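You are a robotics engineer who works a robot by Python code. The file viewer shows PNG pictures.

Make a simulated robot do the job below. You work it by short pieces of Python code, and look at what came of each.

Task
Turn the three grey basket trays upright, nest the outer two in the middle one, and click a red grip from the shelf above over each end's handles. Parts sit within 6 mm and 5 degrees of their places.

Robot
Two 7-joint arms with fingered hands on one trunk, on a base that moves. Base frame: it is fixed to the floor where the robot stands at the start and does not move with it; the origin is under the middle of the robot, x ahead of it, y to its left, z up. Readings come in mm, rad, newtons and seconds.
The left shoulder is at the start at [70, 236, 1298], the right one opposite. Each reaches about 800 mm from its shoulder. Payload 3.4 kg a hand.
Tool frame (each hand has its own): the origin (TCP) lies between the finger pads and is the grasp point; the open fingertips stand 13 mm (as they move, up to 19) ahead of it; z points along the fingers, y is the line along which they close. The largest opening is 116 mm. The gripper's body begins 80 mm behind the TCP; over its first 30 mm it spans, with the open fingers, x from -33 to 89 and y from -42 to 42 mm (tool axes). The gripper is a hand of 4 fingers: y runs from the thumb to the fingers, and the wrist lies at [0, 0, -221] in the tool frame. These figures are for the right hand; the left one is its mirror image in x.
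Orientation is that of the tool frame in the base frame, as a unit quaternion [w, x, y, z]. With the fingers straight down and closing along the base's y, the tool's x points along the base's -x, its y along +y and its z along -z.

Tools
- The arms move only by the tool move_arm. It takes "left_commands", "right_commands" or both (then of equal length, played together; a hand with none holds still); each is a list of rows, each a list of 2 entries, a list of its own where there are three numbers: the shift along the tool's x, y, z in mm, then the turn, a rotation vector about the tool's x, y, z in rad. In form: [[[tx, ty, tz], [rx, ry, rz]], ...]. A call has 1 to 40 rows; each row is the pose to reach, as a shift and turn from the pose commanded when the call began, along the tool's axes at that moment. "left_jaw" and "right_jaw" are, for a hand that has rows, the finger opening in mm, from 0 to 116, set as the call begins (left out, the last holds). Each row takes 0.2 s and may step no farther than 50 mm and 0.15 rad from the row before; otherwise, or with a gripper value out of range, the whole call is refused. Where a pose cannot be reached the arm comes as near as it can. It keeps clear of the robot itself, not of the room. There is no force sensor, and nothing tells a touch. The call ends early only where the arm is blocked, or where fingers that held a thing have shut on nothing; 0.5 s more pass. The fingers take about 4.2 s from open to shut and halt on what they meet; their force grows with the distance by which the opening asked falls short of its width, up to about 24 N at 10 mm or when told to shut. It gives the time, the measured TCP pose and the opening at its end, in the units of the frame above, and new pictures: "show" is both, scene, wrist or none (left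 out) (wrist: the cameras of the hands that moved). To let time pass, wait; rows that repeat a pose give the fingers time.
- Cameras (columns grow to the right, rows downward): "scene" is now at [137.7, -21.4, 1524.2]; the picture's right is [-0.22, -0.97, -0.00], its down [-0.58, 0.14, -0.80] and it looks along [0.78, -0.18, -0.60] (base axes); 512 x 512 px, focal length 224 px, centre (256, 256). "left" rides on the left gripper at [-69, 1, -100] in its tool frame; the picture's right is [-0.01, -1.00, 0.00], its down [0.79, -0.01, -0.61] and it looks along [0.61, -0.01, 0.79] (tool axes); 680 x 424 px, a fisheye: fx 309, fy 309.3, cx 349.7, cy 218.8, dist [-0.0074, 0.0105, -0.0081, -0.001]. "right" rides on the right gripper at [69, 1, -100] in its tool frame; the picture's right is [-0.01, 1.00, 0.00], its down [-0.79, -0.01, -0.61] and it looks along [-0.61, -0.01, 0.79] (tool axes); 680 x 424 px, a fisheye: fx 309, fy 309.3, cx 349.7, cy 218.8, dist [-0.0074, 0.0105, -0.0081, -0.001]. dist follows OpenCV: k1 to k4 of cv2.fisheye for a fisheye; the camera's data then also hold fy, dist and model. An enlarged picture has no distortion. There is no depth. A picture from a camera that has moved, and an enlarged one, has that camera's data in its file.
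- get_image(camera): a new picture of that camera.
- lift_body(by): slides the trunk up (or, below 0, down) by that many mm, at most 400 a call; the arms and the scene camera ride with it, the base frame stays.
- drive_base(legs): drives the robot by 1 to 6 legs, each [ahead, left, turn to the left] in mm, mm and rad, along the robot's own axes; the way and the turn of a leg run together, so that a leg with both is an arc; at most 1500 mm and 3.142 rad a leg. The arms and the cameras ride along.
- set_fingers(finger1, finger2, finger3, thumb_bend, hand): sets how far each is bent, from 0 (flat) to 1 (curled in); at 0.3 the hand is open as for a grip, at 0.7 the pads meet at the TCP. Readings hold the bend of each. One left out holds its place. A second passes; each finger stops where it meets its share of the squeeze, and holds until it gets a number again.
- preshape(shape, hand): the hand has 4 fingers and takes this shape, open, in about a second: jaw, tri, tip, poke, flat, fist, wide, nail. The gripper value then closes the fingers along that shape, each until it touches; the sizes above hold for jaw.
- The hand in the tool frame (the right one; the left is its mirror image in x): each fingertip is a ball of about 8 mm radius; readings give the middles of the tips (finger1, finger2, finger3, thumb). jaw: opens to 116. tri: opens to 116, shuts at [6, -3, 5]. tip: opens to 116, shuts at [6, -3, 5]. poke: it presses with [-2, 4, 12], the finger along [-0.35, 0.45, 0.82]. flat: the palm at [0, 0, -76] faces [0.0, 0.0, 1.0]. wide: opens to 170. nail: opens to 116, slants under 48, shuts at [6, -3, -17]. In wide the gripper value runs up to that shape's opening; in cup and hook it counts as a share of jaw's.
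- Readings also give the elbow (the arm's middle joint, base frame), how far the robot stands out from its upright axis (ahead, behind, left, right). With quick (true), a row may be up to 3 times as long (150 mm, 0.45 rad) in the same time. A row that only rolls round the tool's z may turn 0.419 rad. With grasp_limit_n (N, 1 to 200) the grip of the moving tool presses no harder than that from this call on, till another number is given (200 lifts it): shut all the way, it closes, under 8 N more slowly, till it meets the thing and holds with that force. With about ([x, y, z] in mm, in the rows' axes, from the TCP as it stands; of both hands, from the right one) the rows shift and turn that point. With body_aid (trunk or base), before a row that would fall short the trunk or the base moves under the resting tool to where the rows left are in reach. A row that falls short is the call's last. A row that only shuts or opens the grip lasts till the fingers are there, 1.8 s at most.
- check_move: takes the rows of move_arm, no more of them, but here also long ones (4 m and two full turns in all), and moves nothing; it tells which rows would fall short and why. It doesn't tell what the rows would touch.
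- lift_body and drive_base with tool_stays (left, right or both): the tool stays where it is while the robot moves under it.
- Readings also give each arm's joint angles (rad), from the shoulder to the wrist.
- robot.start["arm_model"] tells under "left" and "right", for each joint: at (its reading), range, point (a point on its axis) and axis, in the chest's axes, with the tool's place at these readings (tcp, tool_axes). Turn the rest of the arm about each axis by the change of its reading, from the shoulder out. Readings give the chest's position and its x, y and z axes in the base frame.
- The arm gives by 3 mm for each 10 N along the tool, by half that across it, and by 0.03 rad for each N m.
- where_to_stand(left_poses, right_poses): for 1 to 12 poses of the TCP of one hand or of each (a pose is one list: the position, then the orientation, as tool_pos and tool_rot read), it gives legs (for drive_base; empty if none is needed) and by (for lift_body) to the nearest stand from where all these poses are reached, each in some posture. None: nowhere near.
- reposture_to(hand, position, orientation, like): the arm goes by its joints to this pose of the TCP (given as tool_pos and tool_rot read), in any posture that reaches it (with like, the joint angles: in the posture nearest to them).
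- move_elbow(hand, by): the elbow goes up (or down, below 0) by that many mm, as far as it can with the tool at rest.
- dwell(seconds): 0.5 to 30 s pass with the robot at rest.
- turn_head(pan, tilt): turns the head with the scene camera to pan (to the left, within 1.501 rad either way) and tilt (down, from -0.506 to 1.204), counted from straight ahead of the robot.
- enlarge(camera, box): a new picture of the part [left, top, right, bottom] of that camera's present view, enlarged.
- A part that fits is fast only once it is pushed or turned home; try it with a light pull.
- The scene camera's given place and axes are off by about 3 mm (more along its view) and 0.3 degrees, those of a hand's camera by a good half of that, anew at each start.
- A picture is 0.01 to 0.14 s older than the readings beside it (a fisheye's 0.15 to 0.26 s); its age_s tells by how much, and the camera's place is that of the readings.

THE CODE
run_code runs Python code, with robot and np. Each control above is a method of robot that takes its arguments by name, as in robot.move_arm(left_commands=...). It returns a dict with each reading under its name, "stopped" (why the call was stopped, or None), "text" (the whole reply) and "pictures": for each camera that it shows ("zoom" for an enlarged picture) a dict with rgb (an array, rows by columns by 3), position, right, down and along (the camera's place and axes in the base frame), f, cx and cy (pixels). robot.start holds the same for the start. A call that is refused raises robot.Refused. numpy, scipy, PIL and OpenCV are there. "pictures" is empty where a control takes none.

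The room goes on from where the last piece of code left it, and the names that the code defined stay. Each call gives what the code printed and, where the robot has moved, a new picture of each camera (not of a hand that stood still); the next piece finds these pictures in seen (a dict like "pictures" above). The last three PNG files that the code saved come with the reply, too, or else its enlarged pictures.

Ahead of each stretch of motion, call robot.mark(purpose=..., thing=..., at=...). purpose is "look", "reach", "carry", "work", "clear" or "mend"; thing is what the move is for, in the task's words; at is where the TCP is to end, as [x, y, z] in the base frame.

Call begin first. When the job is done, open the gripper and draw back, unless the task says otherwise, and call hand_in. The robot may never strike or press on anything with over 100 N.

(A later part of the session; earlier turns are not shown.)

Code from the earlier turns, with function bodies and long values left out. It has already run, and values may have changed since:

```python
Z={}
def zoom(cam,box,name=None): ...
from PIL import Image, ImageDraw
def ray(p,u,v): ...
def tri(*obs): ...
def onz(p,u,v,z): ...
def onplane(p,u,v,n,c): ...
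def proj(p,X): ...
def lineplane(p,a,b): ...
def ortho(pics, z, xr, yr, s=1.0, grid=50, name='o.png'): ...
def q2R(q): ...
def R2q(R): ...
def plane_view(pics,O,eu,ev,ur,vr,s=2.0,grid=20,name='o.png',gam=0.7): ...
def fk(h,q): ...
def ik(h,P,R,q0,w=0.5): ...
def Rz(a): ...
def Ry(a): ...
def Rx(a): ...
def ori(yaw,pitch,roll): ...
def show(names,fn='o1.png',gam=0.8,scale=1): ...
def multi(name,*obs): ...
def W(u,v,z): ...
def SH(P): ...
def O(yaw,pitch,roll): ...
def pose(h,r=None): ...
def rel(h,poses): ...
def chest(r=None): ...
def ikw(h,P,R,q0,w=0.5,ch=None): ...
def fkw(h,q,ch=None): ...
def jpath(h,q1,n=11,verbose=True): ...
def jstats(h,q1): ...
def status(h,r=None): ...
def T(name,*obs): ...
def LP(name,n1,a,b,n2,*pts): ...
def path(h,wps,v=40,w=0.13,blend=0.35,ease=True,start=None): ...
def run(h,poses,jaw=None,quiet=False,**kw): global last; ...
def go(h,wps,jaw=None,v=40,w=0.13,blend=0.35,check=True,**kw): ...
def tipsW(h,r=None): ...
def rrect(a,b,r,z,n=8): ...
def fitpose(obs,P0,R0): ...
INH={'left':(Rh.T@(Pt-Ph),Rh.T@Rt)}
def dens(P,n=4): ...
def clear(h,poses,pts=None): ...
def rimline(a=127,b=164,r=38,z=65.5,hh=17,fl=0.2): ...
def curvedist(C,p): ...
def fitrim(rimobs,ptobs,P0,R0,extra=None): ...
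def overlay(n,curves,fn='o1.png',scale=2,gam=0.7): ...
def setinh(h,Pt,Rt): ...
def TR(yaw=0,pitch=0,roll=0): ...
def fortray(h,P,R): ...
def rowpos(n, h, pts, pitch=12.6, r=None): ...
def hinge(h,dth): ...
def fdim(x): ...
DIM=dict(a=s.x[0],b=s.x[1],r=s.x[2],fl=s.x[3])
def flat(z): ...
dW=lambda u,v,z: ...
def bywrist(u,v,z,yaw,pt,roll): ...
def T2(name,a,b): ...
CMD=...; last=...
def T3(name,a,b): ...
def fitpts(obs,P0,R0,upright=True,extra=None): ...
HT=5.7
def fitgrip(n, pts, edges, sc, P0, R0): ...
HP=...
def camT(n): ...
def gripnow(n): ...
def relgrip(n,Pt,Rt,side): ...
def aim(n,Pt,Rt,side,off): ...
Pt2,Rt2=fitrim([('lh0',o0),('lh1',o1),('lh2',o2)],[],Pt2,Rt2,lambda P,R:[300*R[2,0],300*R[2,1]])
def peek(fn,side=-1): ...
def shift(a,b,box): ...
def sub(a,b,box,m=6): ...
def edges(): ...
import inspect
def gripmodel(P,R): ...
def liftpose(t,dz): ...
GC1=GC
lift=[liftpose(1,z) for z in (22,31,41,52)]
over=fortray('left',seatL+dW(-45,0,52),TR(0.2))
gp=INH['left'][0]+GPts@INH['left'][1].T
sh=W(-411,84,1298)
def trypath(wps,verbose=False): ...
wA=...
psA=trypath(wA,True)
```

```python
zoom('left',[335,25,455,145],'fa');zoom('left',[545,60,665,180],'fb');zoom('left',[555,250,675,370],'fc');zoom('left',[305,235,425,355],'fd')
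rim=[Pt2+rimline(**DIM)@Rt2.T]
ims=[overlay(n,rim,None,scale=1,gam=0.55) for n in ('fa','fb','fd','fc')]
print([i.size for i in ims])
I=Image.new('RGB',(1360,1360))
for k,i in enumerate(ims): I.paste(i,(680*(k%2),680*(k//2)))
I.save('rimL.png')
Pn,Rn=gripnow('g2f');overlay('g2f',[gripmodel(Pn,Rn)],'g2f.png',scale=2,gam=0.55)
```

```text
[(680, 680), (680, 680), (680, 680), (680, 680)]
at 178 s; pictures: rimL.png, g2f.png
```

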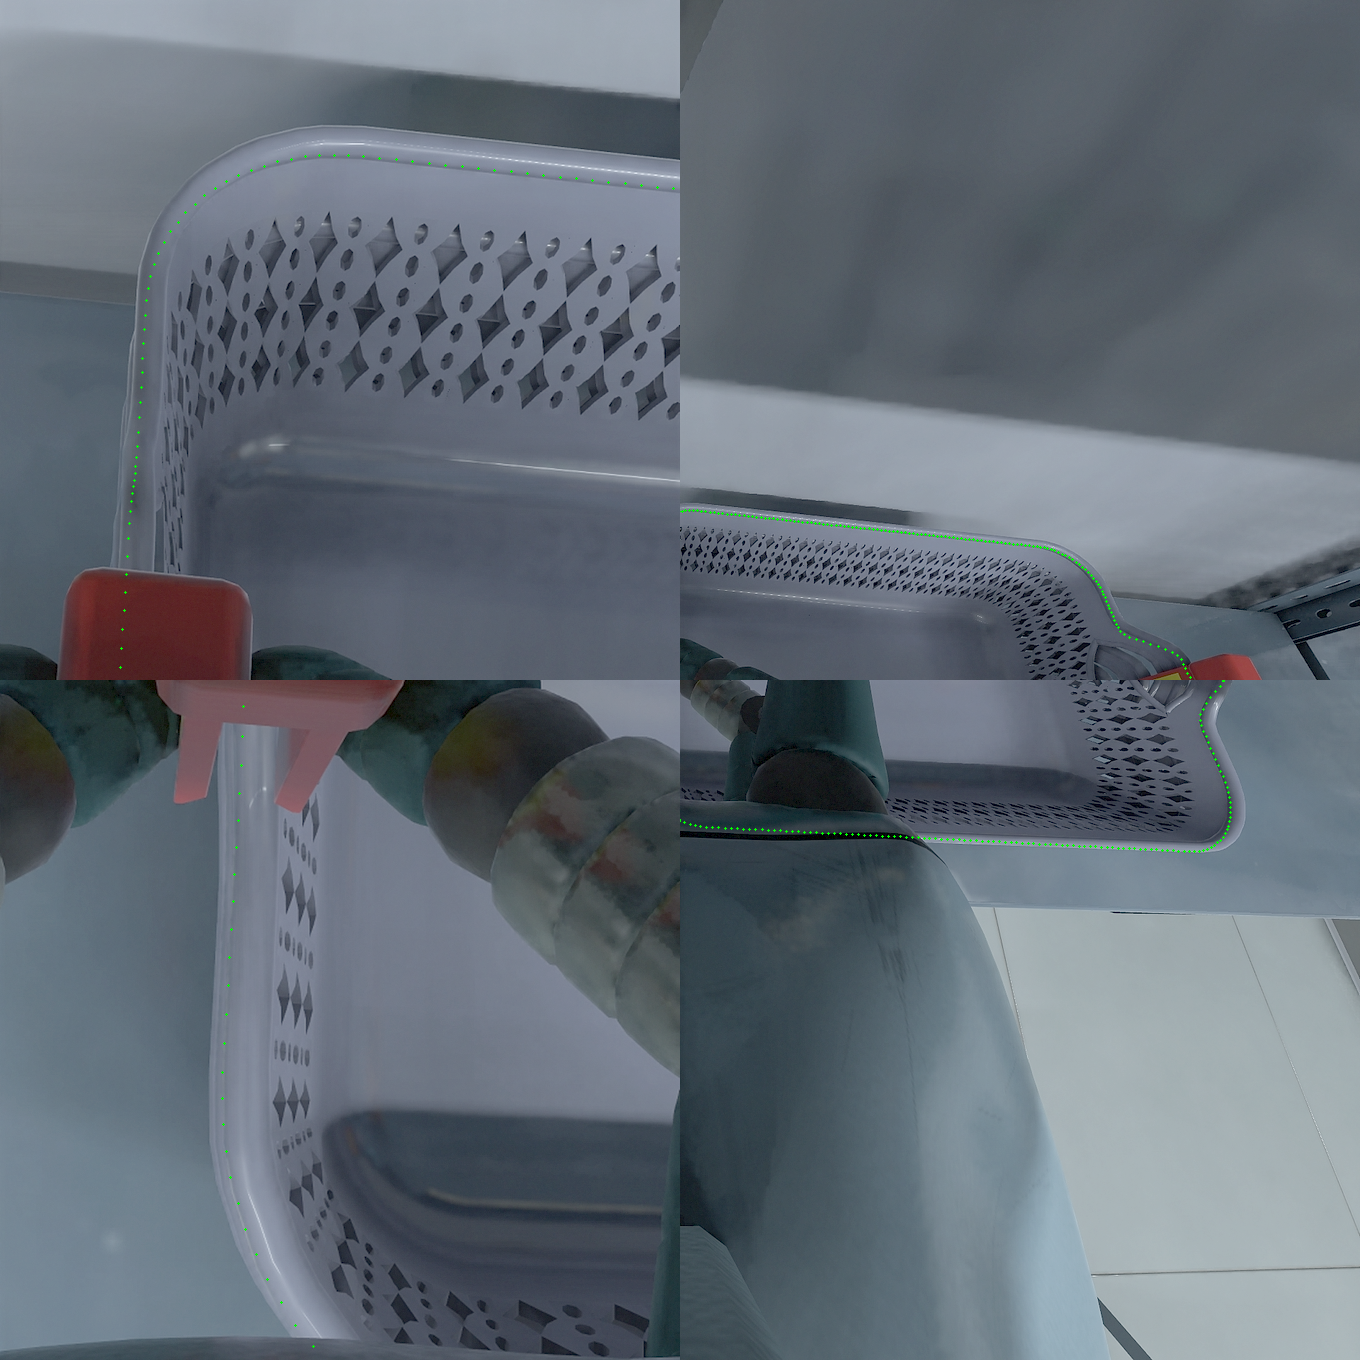

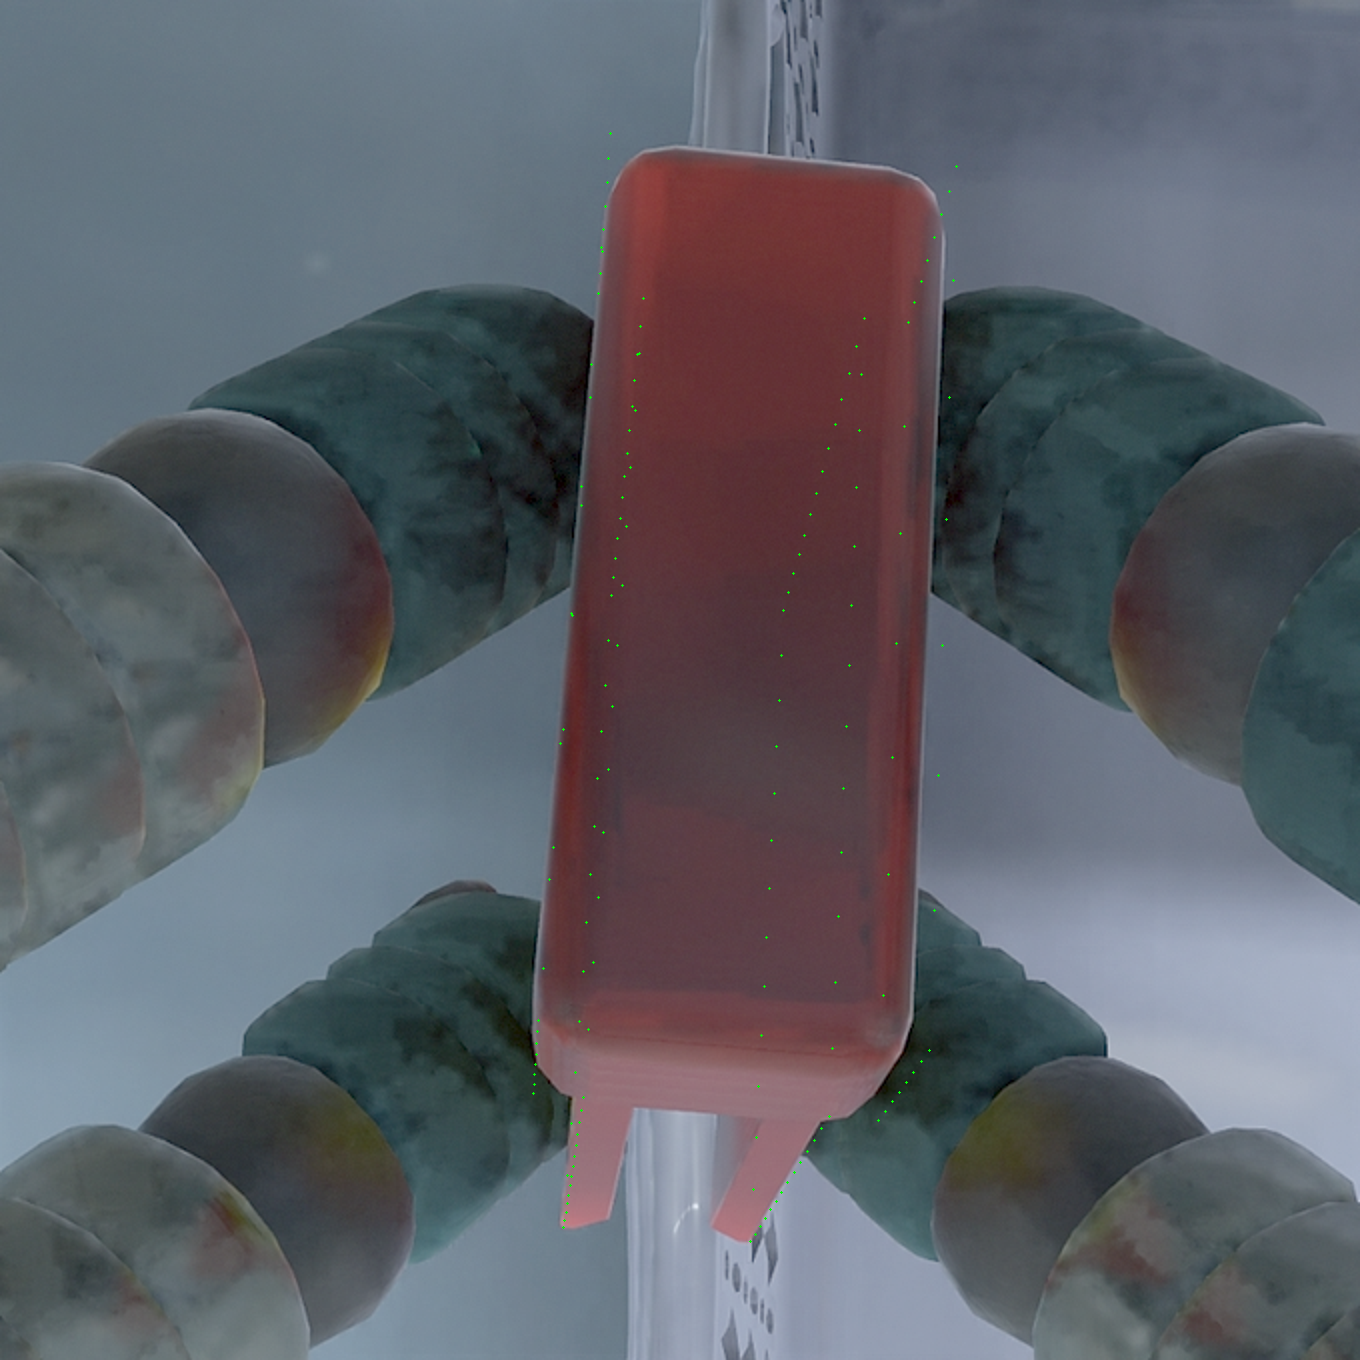

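```python
Pf,Rf=fitgrip('g2f',[([-21,HT,-36],(561,1226)),([-21,-HT,-36],(747,1242)),([-21,HT,0],(574,1097)),([-21,-HT,0],(821,1119))],[(1,(603,230)),(1,(534,1000)),(-1,(944,250)),(-1,(913,1000))],2,Pn,Rn)
pc,Rcam=camT('g2f');GC=(Rcam.T@(Pf-pc),Rcam.T@Rf);print(GC[0])
zoom('left',[585,85,645,145],'fb');zoom('left',[612,290,672,350],'fc');zoom('left',[620,160,678,262],'fe')
ims=[overlay(n,rim,None,scale=1,gam=0.55) for n in ('fb','fc')]
I=Image.new('RGB',(1360,680))
for k,i in enumerate(ims): I.paste(i,(680*(k%2),680*(k//2)))
I.save('rimL2.png')
overlay('fe',rim,'fe.png',scale=2,gam=0.55)
```

```text
d [-0.1  0.1 -0. ] [-0.2 -0.1 -0.5] half 7.99287427696049 res [-0.1  0.  -0.   0.   0.1  0.   0.1 -0.  -0.   0.1  0.   0.1 -0.  -0. ]
[  2.5 -11.4 114.7]
at 178 s; pictures: rimL2.png, fe.png
```

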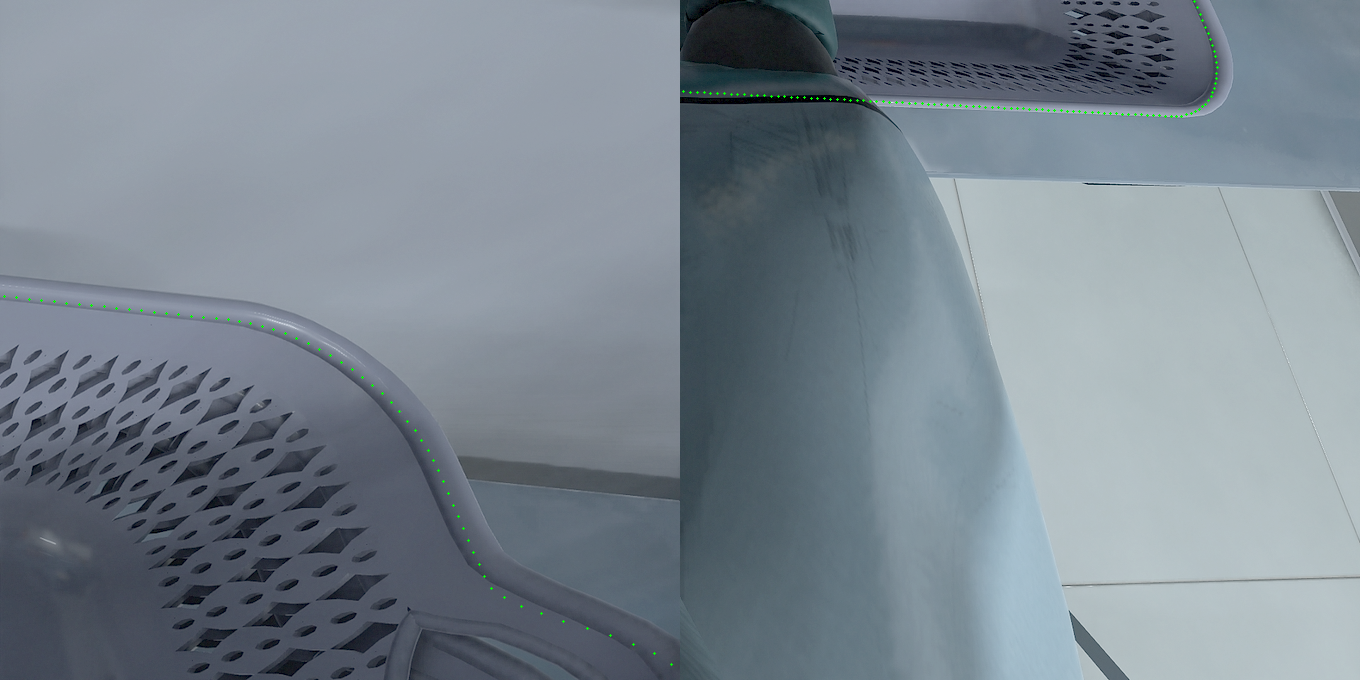

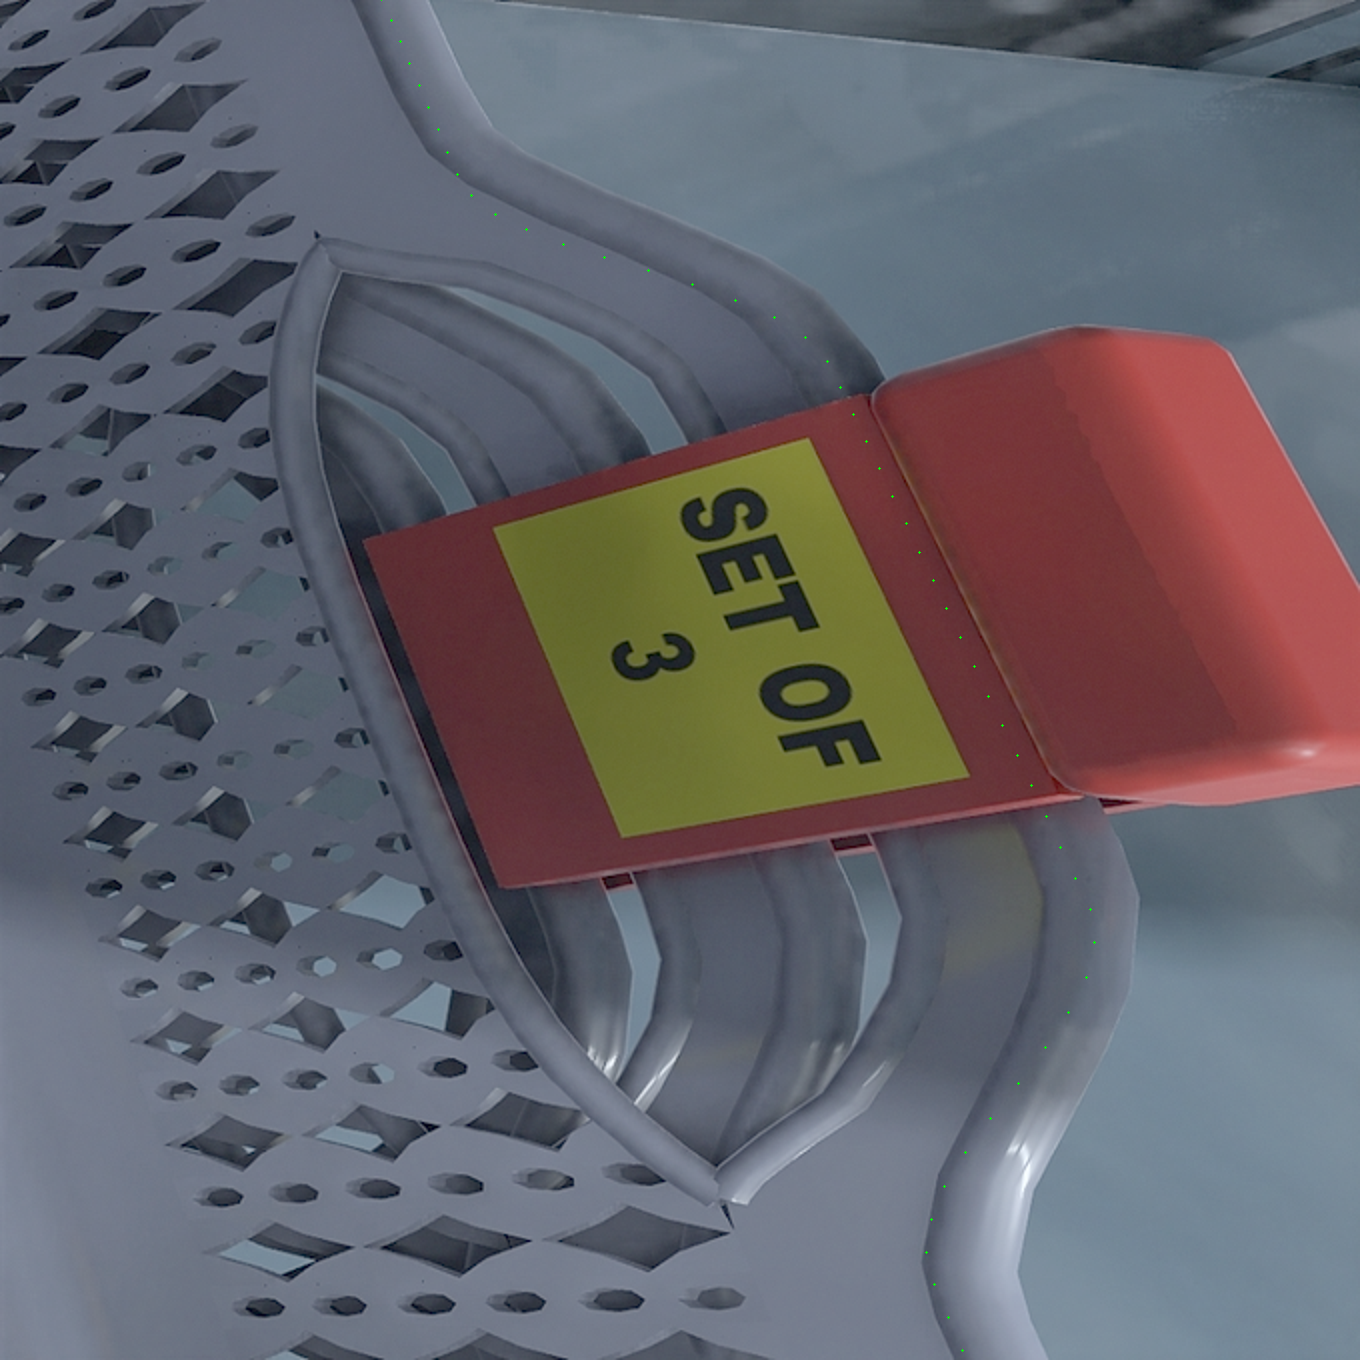

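```python
obs=[('fa',[(350,141),(500,157),(650,172),(250,158),(190,199),(157,260),(152,350),(146,450),(138,540)]),
     ('fb',[(20,289),(130,300),(240,313),(340,352),(415,420),(455,500)]),
     ('fd',[(252,70),(247,200),(241,320),(234,420),(255,530),(300,620)]),
     ('fc',[(260,103),(380,108),(490,111),(530,105),(545,72),(533,20)]),
     ('fe',[(215,45),(205,20),(487,640),(495,670)])]
Pt3,Rt3=fitrim(obs,[],Pt2,Rt2,None)
def onplane(n,uv,Pt,Rt,y):
    p=Z[n];d=np.array(p['along'])+np.array(p['right'])*(uv[0]-p['cx'])/p['f']+np.array(p['down'])*(uv[1]-p['cy'])/p['f']
    o=Rt.T@(np.array(p['position'])-Pt);d=Rt.T@d;return o+d*(y-o[1])/d[1]
for uv in [(317,232),(733,1226)]: print('hole tip',onplane('fe',np.array(uv)/2,Pt3,Rt3,-161))
for uv in [(363,540),(499,886),(868,395),(1060,795)]: print('leg',onplane('fe',np.array(uv)/2,Pt3,Rt3,-164.4+HT))
relgrip('lA',Pt3,Rt3,1)
```

```text
tray [202.9  -5.3 896.5] yaw,pitch,roll [ 0.4  0.5 -0.1] res [-0.  -0.2  0.1 -0.1 -0.2 -0.4 -0.9 -0.8 -0.4  0.1  0.4  0.3  0.4  0.2 -0.5  0.4  0.1 -0.   0.8  0.6  0.1  0.7  0.4 -1.3  0.2  0.   1.3 -0.4 -0.   0.1 -1.5]
hole tip [  59.5 -161.    53.7]
hole tip [ -58.  -161.    53.5]
leg [  20.9 -158.7   48.9]
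leg [ -20.8 -158.7   48.5]
leg [  20.3 -158.7   85. ]
leg [ -21.3 -158.7   84.5]
grip vs seat [-47.8   1.5  49.1] [-0.9 -0.8 -0.1]
at 178 s; pictures: none, as the robot has not moved
```

```python
Z['c1']=Z['lh1'];Z['c2']=Z['lh2']
Pm,Rm=pose('left');INH['left']=(Rm.T@(Pf-Pm),Rm.T@Rf)
seat3=Pt3+Rt3@np.array([0,164.4,84.5]);Rt4=TR(0.4,0.1,-0.1);Pt4=seat3-Rt4@np.array([0,164.4,84.5])
tgt=aim('lA',Pt4,Rt4,1,[-0.5,0,42]);print(SH(tgt[0]),clear('left',[tgt],HP)['upper'])
go('left',[tgt],v=18)
def peekL(fn):
    Z['lh0']=robot.get_image(camera='left')['pictures']['left'];zoom('left',[270,195,430,355],'lh2');zoom('left',[300,15,460,175],'lh1')
    rim=[Pt4+rimline(**DIM)@Rt4.T];I=Image.new('RGB',(1360,680))
    for k,n in enumerate(('lh1','lh2')): I.paste(overlay(n,rim if SHOWRIM else [],None,scale=1,gam=0.6),(680*k,0))
    I.save(fn);return relgrip('lh0',Pt4,Rt4,1)
SHOWRIM=True
peekL('hovL.png')
```

```text
[ 199.6  160.7 1012.5] 6
left t 179.1 stopped None SH [ 200.6  162.2 1012.9] err [1.  1.5 0.4] roterr [-0.1 -0.3 -0.1] w 18.4
  q [0.435, 0.049, 0.195, 1.499, 0.131, -1.0, 1.452] elbow [-269.  101. 1062.] chest [31.0, -396.9, 1296.3] bend [0.7, 0.69, 0.68, 0.61]
  tips [[-19.3, 9.1, 3.5], [18.7, 9.4, 3.7], [18.7, -11.2, 2.6], [-18.8, -17.3, 3.0]]
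grip vs seat [ 2.7  0.6 39.8] [ 0.  -0.1 -0.1]
at 179 s; pictures: scene, left, hovL.png
```

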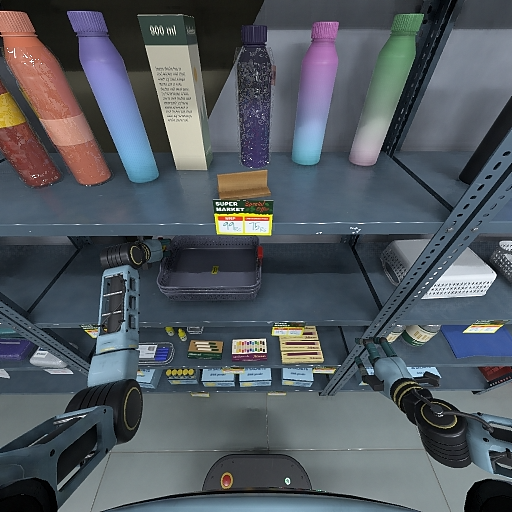

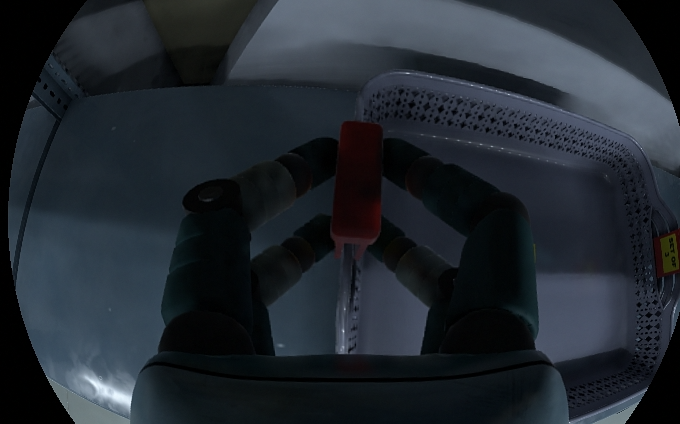

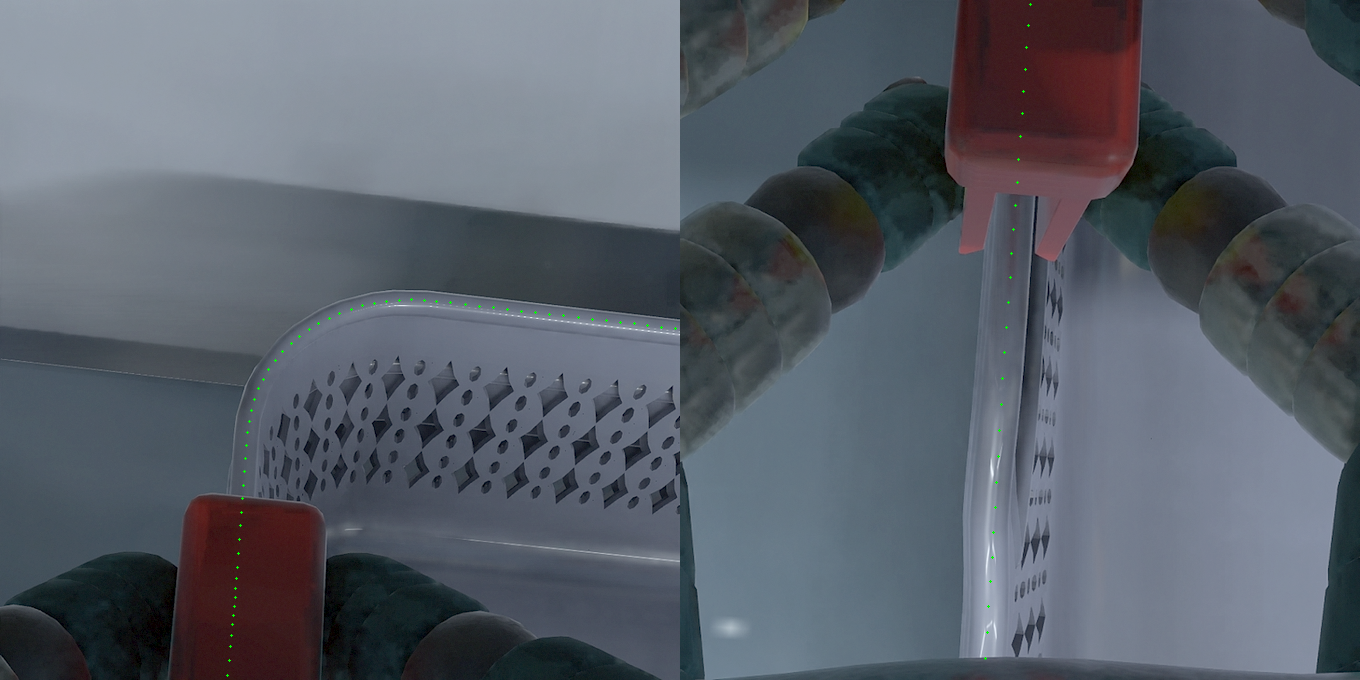

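```python
zoom('left',[322,232,378,288],'sl')
show(['sl'],'slotL.png',gam=0.55,scale=1.5)
def strip(n,x0,x1,sc=3,y0=140):
    a=np.clip(255*(Z[n]['rgb'][y0:,x0:x1]/255.)**0.5,0,255).astype(np.uint8);return Image.fromarray(a).resize(((x1-x0)*sc,(680-y0)*sc),Image.BICUBIC)
I=Image.new('RGB',(800,1080));I.paste(strip('c2',220,420,2),(0,0));I.paste(strip('lh2',240,440,2),(400,0));I.save('cmpL.png')
```

```text
at 179 s; pictures: slotL.png, cmpL.png
```

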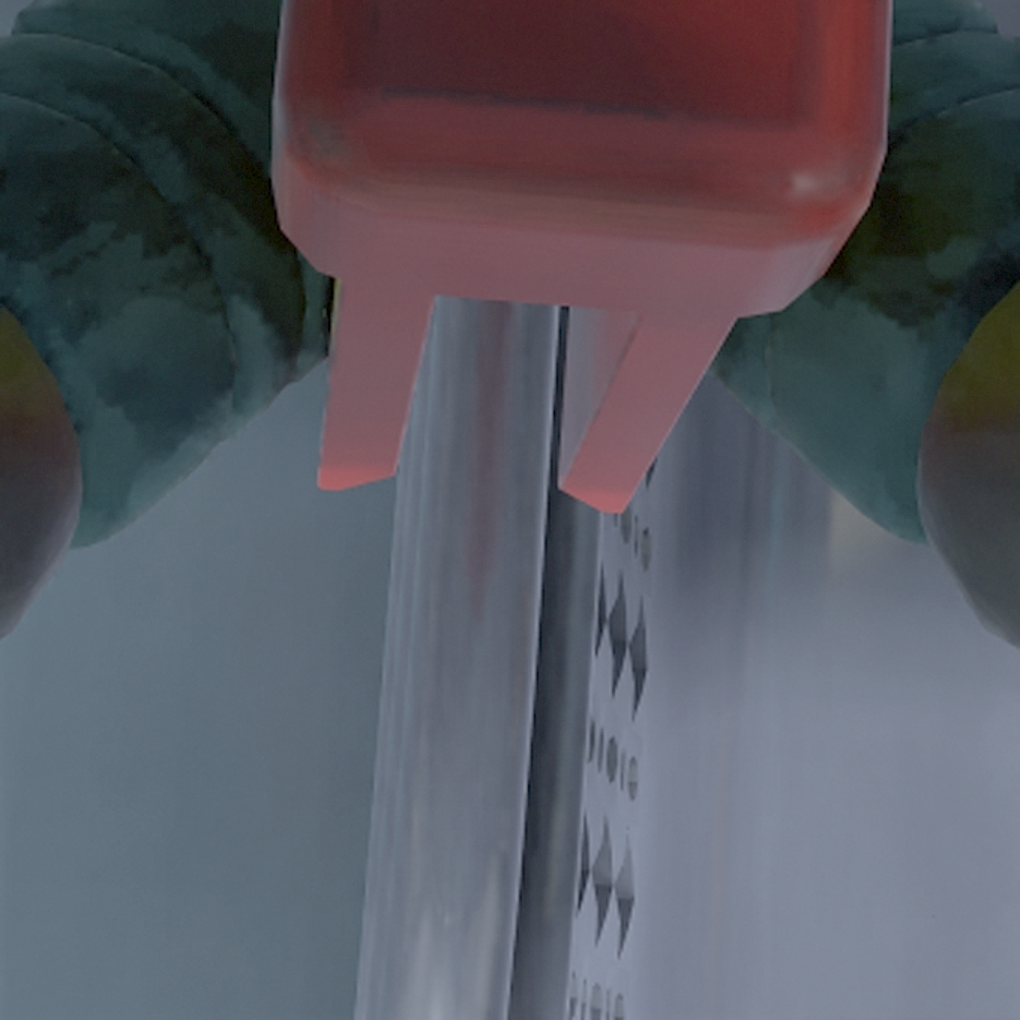

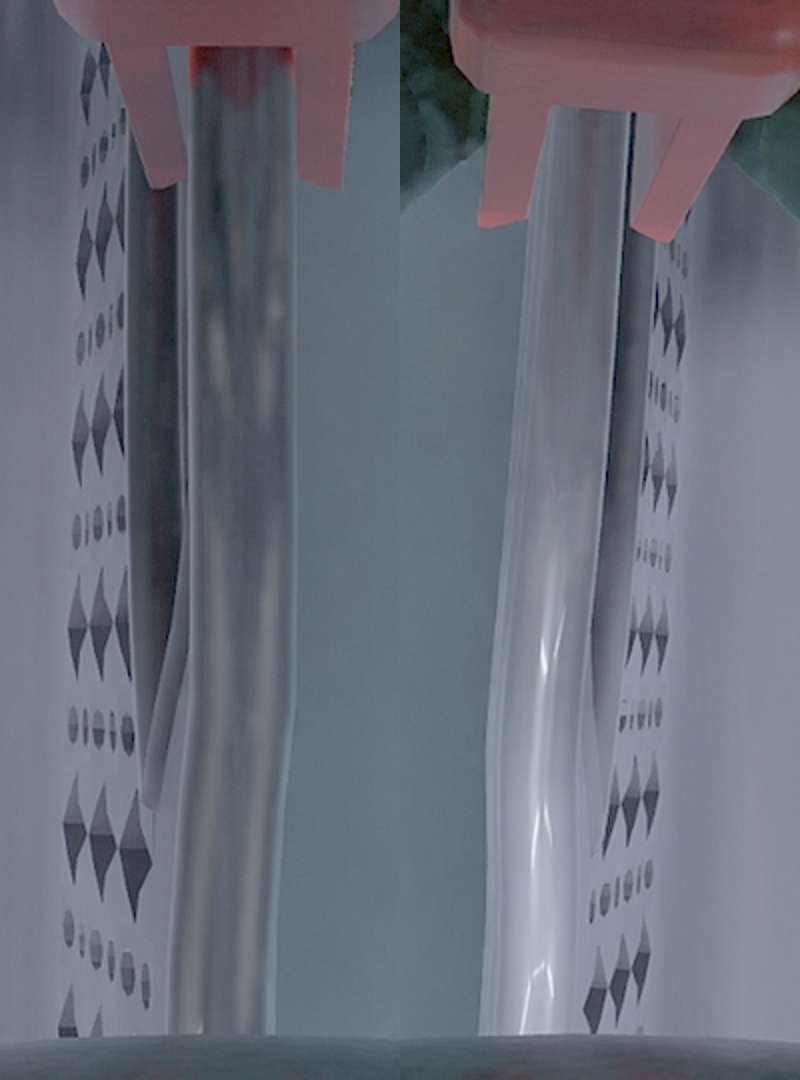

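```python
def rayd(n,uv):
    p=Z[n];return np.array(p['along'])+np.array(p['right'])*(uv[0]-p['cx'])/p['f']+np.array(p['down'])*(uv[1]-p['cy'])/p['f']
def along_off(n,tip,legs,G,h,R):
    pc,Rcam=camT(n);H=-(R.T@(Rcam@G[0]))[2]
    d=R.T@rayd(n,tip);xt=d*(H+h+31)/-d[2]
    xl=np.mean([(lambda d:d*(H+36)/-d[2])(R.T@rayd(n,l)) for l in legs],axis=0)
    print('cam height',round(H,1),'tip',xt,'leg',xl,'leg-tip',round(xl[0]-xt[0],1))
along_off('c2',(295,544),[(220+152/2,140+187/2),(220+340/2,140+187/2)],GC1,0,TR(0.3))
along_off('lh2',(339,567.5),[(240+(479-400)/2,140+226/2),(240+(669-400)/2,140+240/2)],GC,41,TR(0.3))
```

```text
cam height 107.4 tip [  -7.6    8.1 -138.4] leg [  27.5    3.2 -143.4] leg-tip 35.1
cam height 106.0 tip [ -13.2  -13.9 -178. ] leg [  24.    -7.2 -142. ] leg-tip 37.2
at 179 s; pictures: none, as the robot has not moved
```

```python
Z['h1']=Z['lh1'];Z['h2']=Z['lh2']
Pc,Rc=CMD['left']
ps=[(Pc+dW(du,dv,dz),Rc) for du,dv,dz in [(-1.2,-0.1,-2),(-2.1,-0.1,-6),(-2.1,-0.1,-11),(-2.1,0,-16),(-2.1,0,-21),(-2.1,0,-26),(-2.1,0,-30)]]
run('left',ps)
SHOWRIM=False
peekL('downL.png')
I=Image.new('RGB',(800,1080));I.paste(strip('c2',220,420,2),(0,0));I.paste(strip('lh2',240,440,2),(400,0));I.save('cmpL2.png')
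```

```text
left t 181.0 stopped None SH [199.1 162.7 982.9] err [1.6 2.  0.4] roterr [-0.2 -0.3 -0.1] w 18.4
  q [0.4, 0.044, 0.202, 1.45, 0.143, -0.916, 1.433] elbow [-275.   98. 1059.] chest [30.9, -397.1, 1296.3] bend [0.7, 0.7, 0.68, 0.61]
  tips [[-19.3, 9.1, 3.5], [18.7, 9.4, 3.7], [18.7, -11.2, 2.6], [-18.8, -17.3, 3.0]]
grip vs seat [ 0.1  1.  10.5] [-0.  -0.1  0. ]
at 181 s; pictures: scene, left, downL.png, cmpL2.png
```

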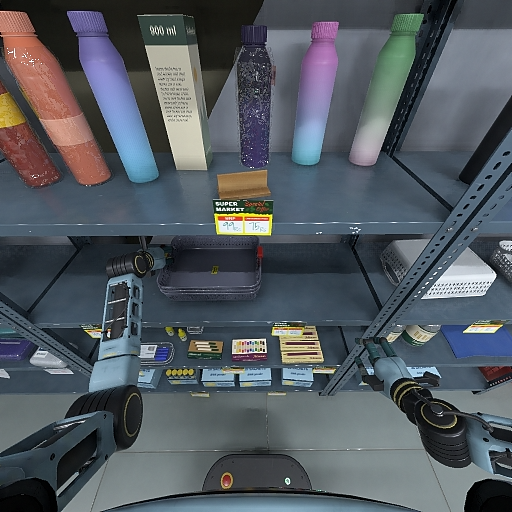

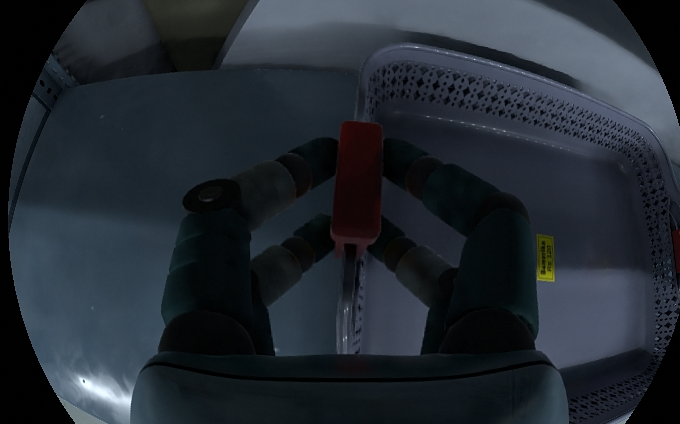

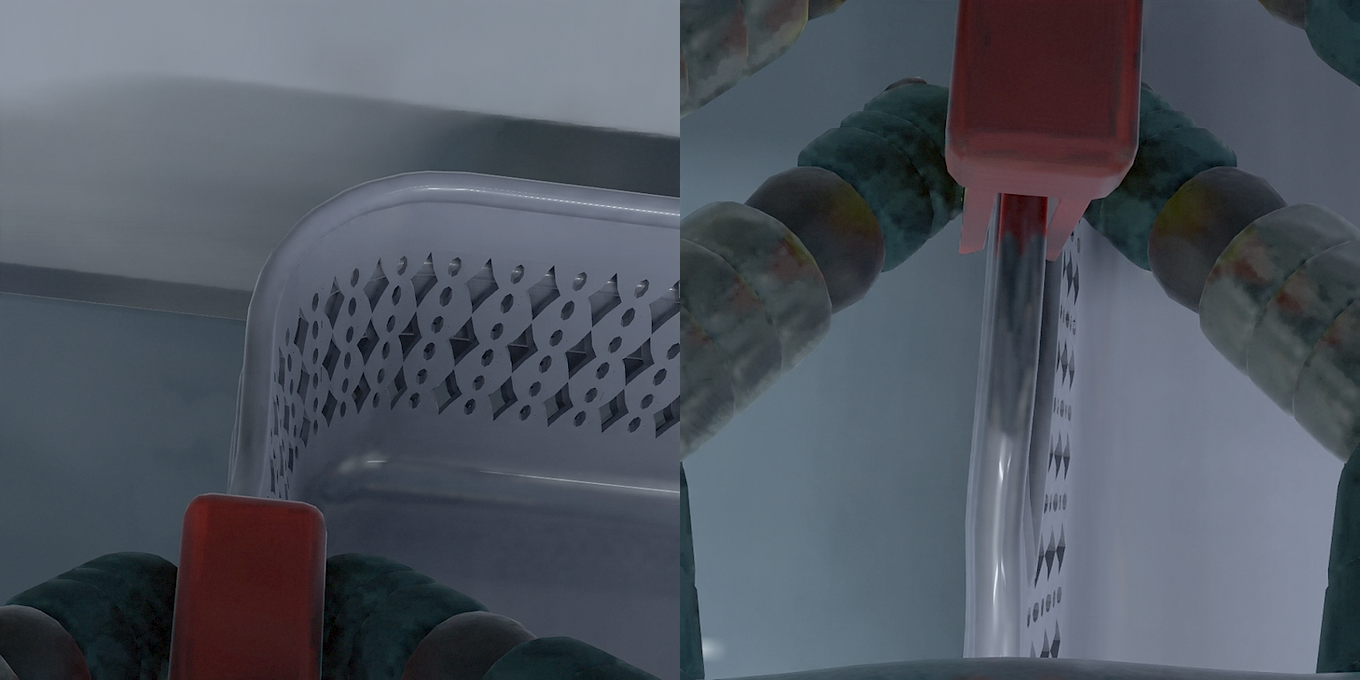

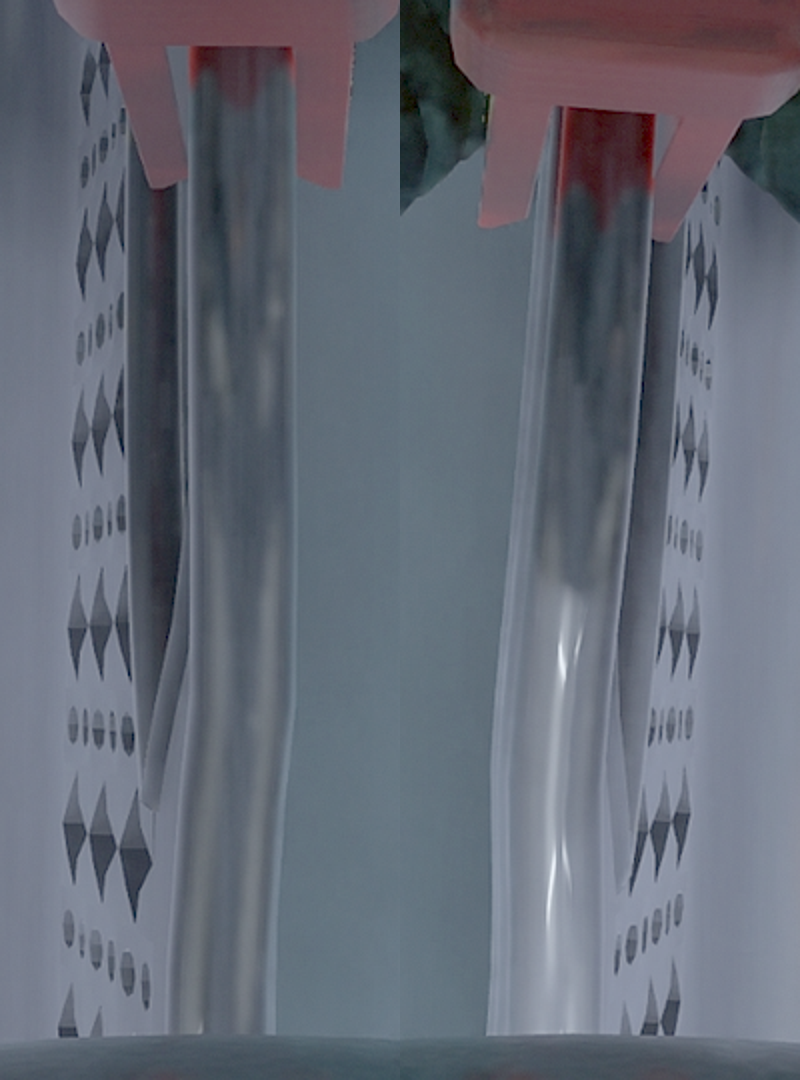

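```python
LEG2=[(240+(479-400)/2,140+226/2),(240+(669-400)/2,140+240/2)]
along_off('lh2',(351,586),LEG2,GC,11.5,TR(0.3))
Z['d1']=Z['lh1'];Z['d2']=Z['lh2']
zoom('left',[322,232,378,288],'sl2')
show(['sl2'],'slotL2.png',gam=0.55,scale=1.3)
```

```text
cam height 106.1 tip [ -13.1  -12.9 -148.6] leg [  23.9   -6.9 -142.1] leg-tip 36.9
at 181 s; pictures: slotL2.png
```

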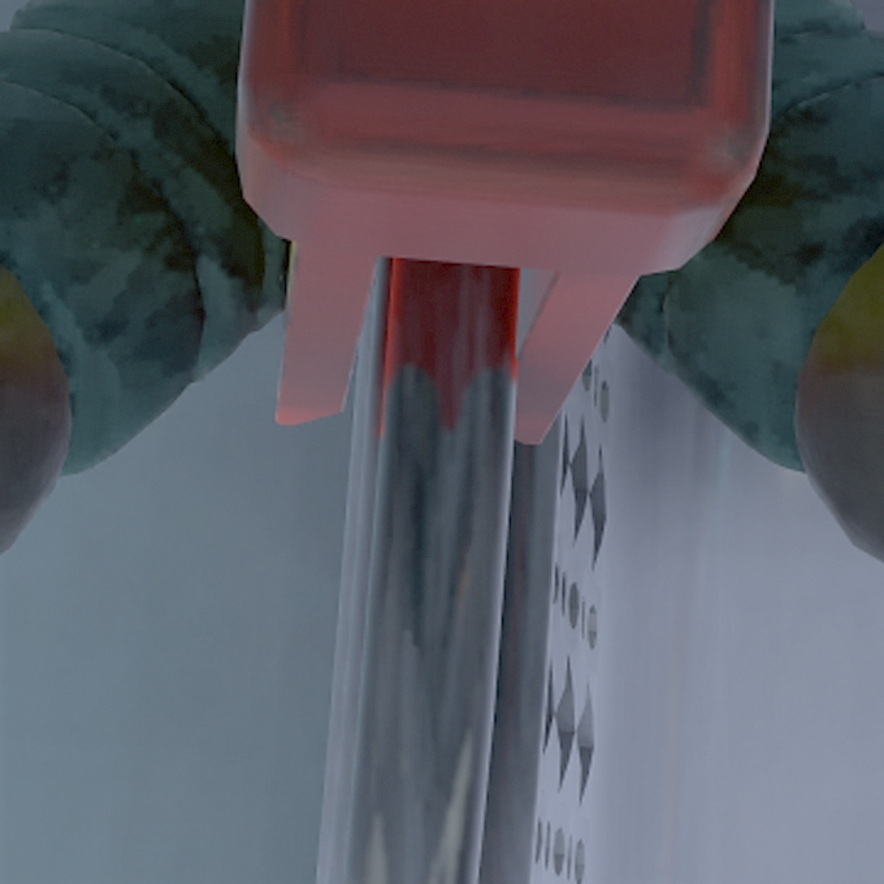

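```python
zoom('left',[330,305,374,349],'tp')
a=Z['tp']['rgb'].astype(float);lo,hi=np.percentile(a,1),np.percentile(a,98);Image.fromarray(np.clip((a-lo)/(hi-lo)*255,0,255).astype(np.uint8)).save('tipL.png')
a=Z['c2']['rgb'][450:640,230:420].astype(float);lo,hi=np.percentile(a,1),np.percentile(a,98);Image.fromarray(np.clip((a-lo)/(hi-lo)*255,0,255).astype(np.uint8)).resize((760,760),Image.BICUBIC).save('tipR.png')
print(proj(Z['tp'],np.array(Z['tp']['position'])+100*rayd('lh2',(351,586))))
```

```text
[[346.1 442.6]]
at 181 s; pictures: tipL.png, tipR.png
```

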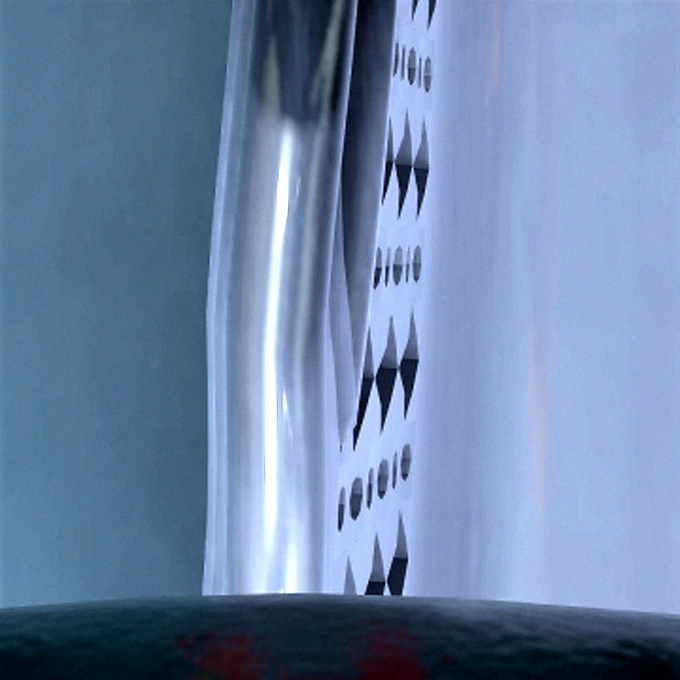

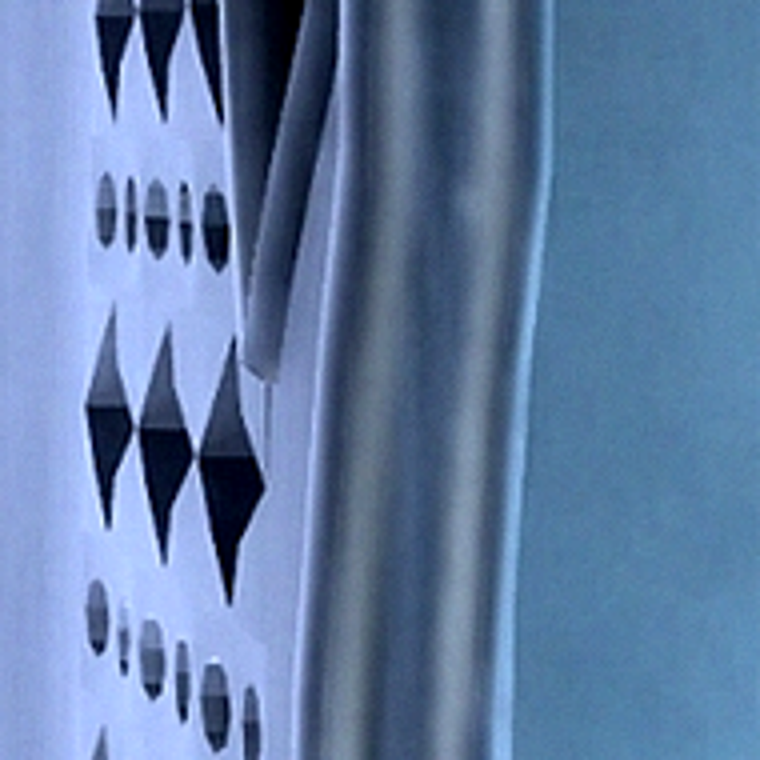

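```python
Pc,Rc=CMD['left'];print(SH(Pc))
PL=Pc+dW(-0.3,0,0)
robot.mark(purpose='work',thing='second red grip: click it over the left handles',at=[float(PL[0]),float(PL[1]),971.0])
run('left',[(np.array([PL[0],PL[1],z]),Rc) for z in (979.5,976,972.5,969,966,963.5,963.5)])
peekL('pressL.png')
I=Image.new('RGB',(800,1080));I.paste(strip('c2',220,420,2),(0,0));I.paste(strip('lh2',240,440,2),(400,0));I.save('cmpL3.png')
```

```text
[197.5 160.7 982.5]
left t 182.6 stopped None SH [198.  162.8 969.8] err [0.8 2.1 6.3] roterr [-0.  -0.4  0.1] w 18.4
  q [0.396, 0.042, 0.204, 1.408, 0.147, -0.869, 1.424] elbow [-277.   97. 1059.] chest [29.8, -396.7, 1296.8] bend [0.7, 0.7, 0.68, 0.61]
  tips [[-19.3, 8.2, 3.2], [18.6, 9.0, 3.2], [18.2, -12.2, 3.6], [-18.8, -17.3, 3.0]]
grip vs seat [-1.8  0.9 -2. ] [ 0.1 -0.3  0. ]
at 183 s; pictures: scene, left, pressL.png, cmpL3.png
```

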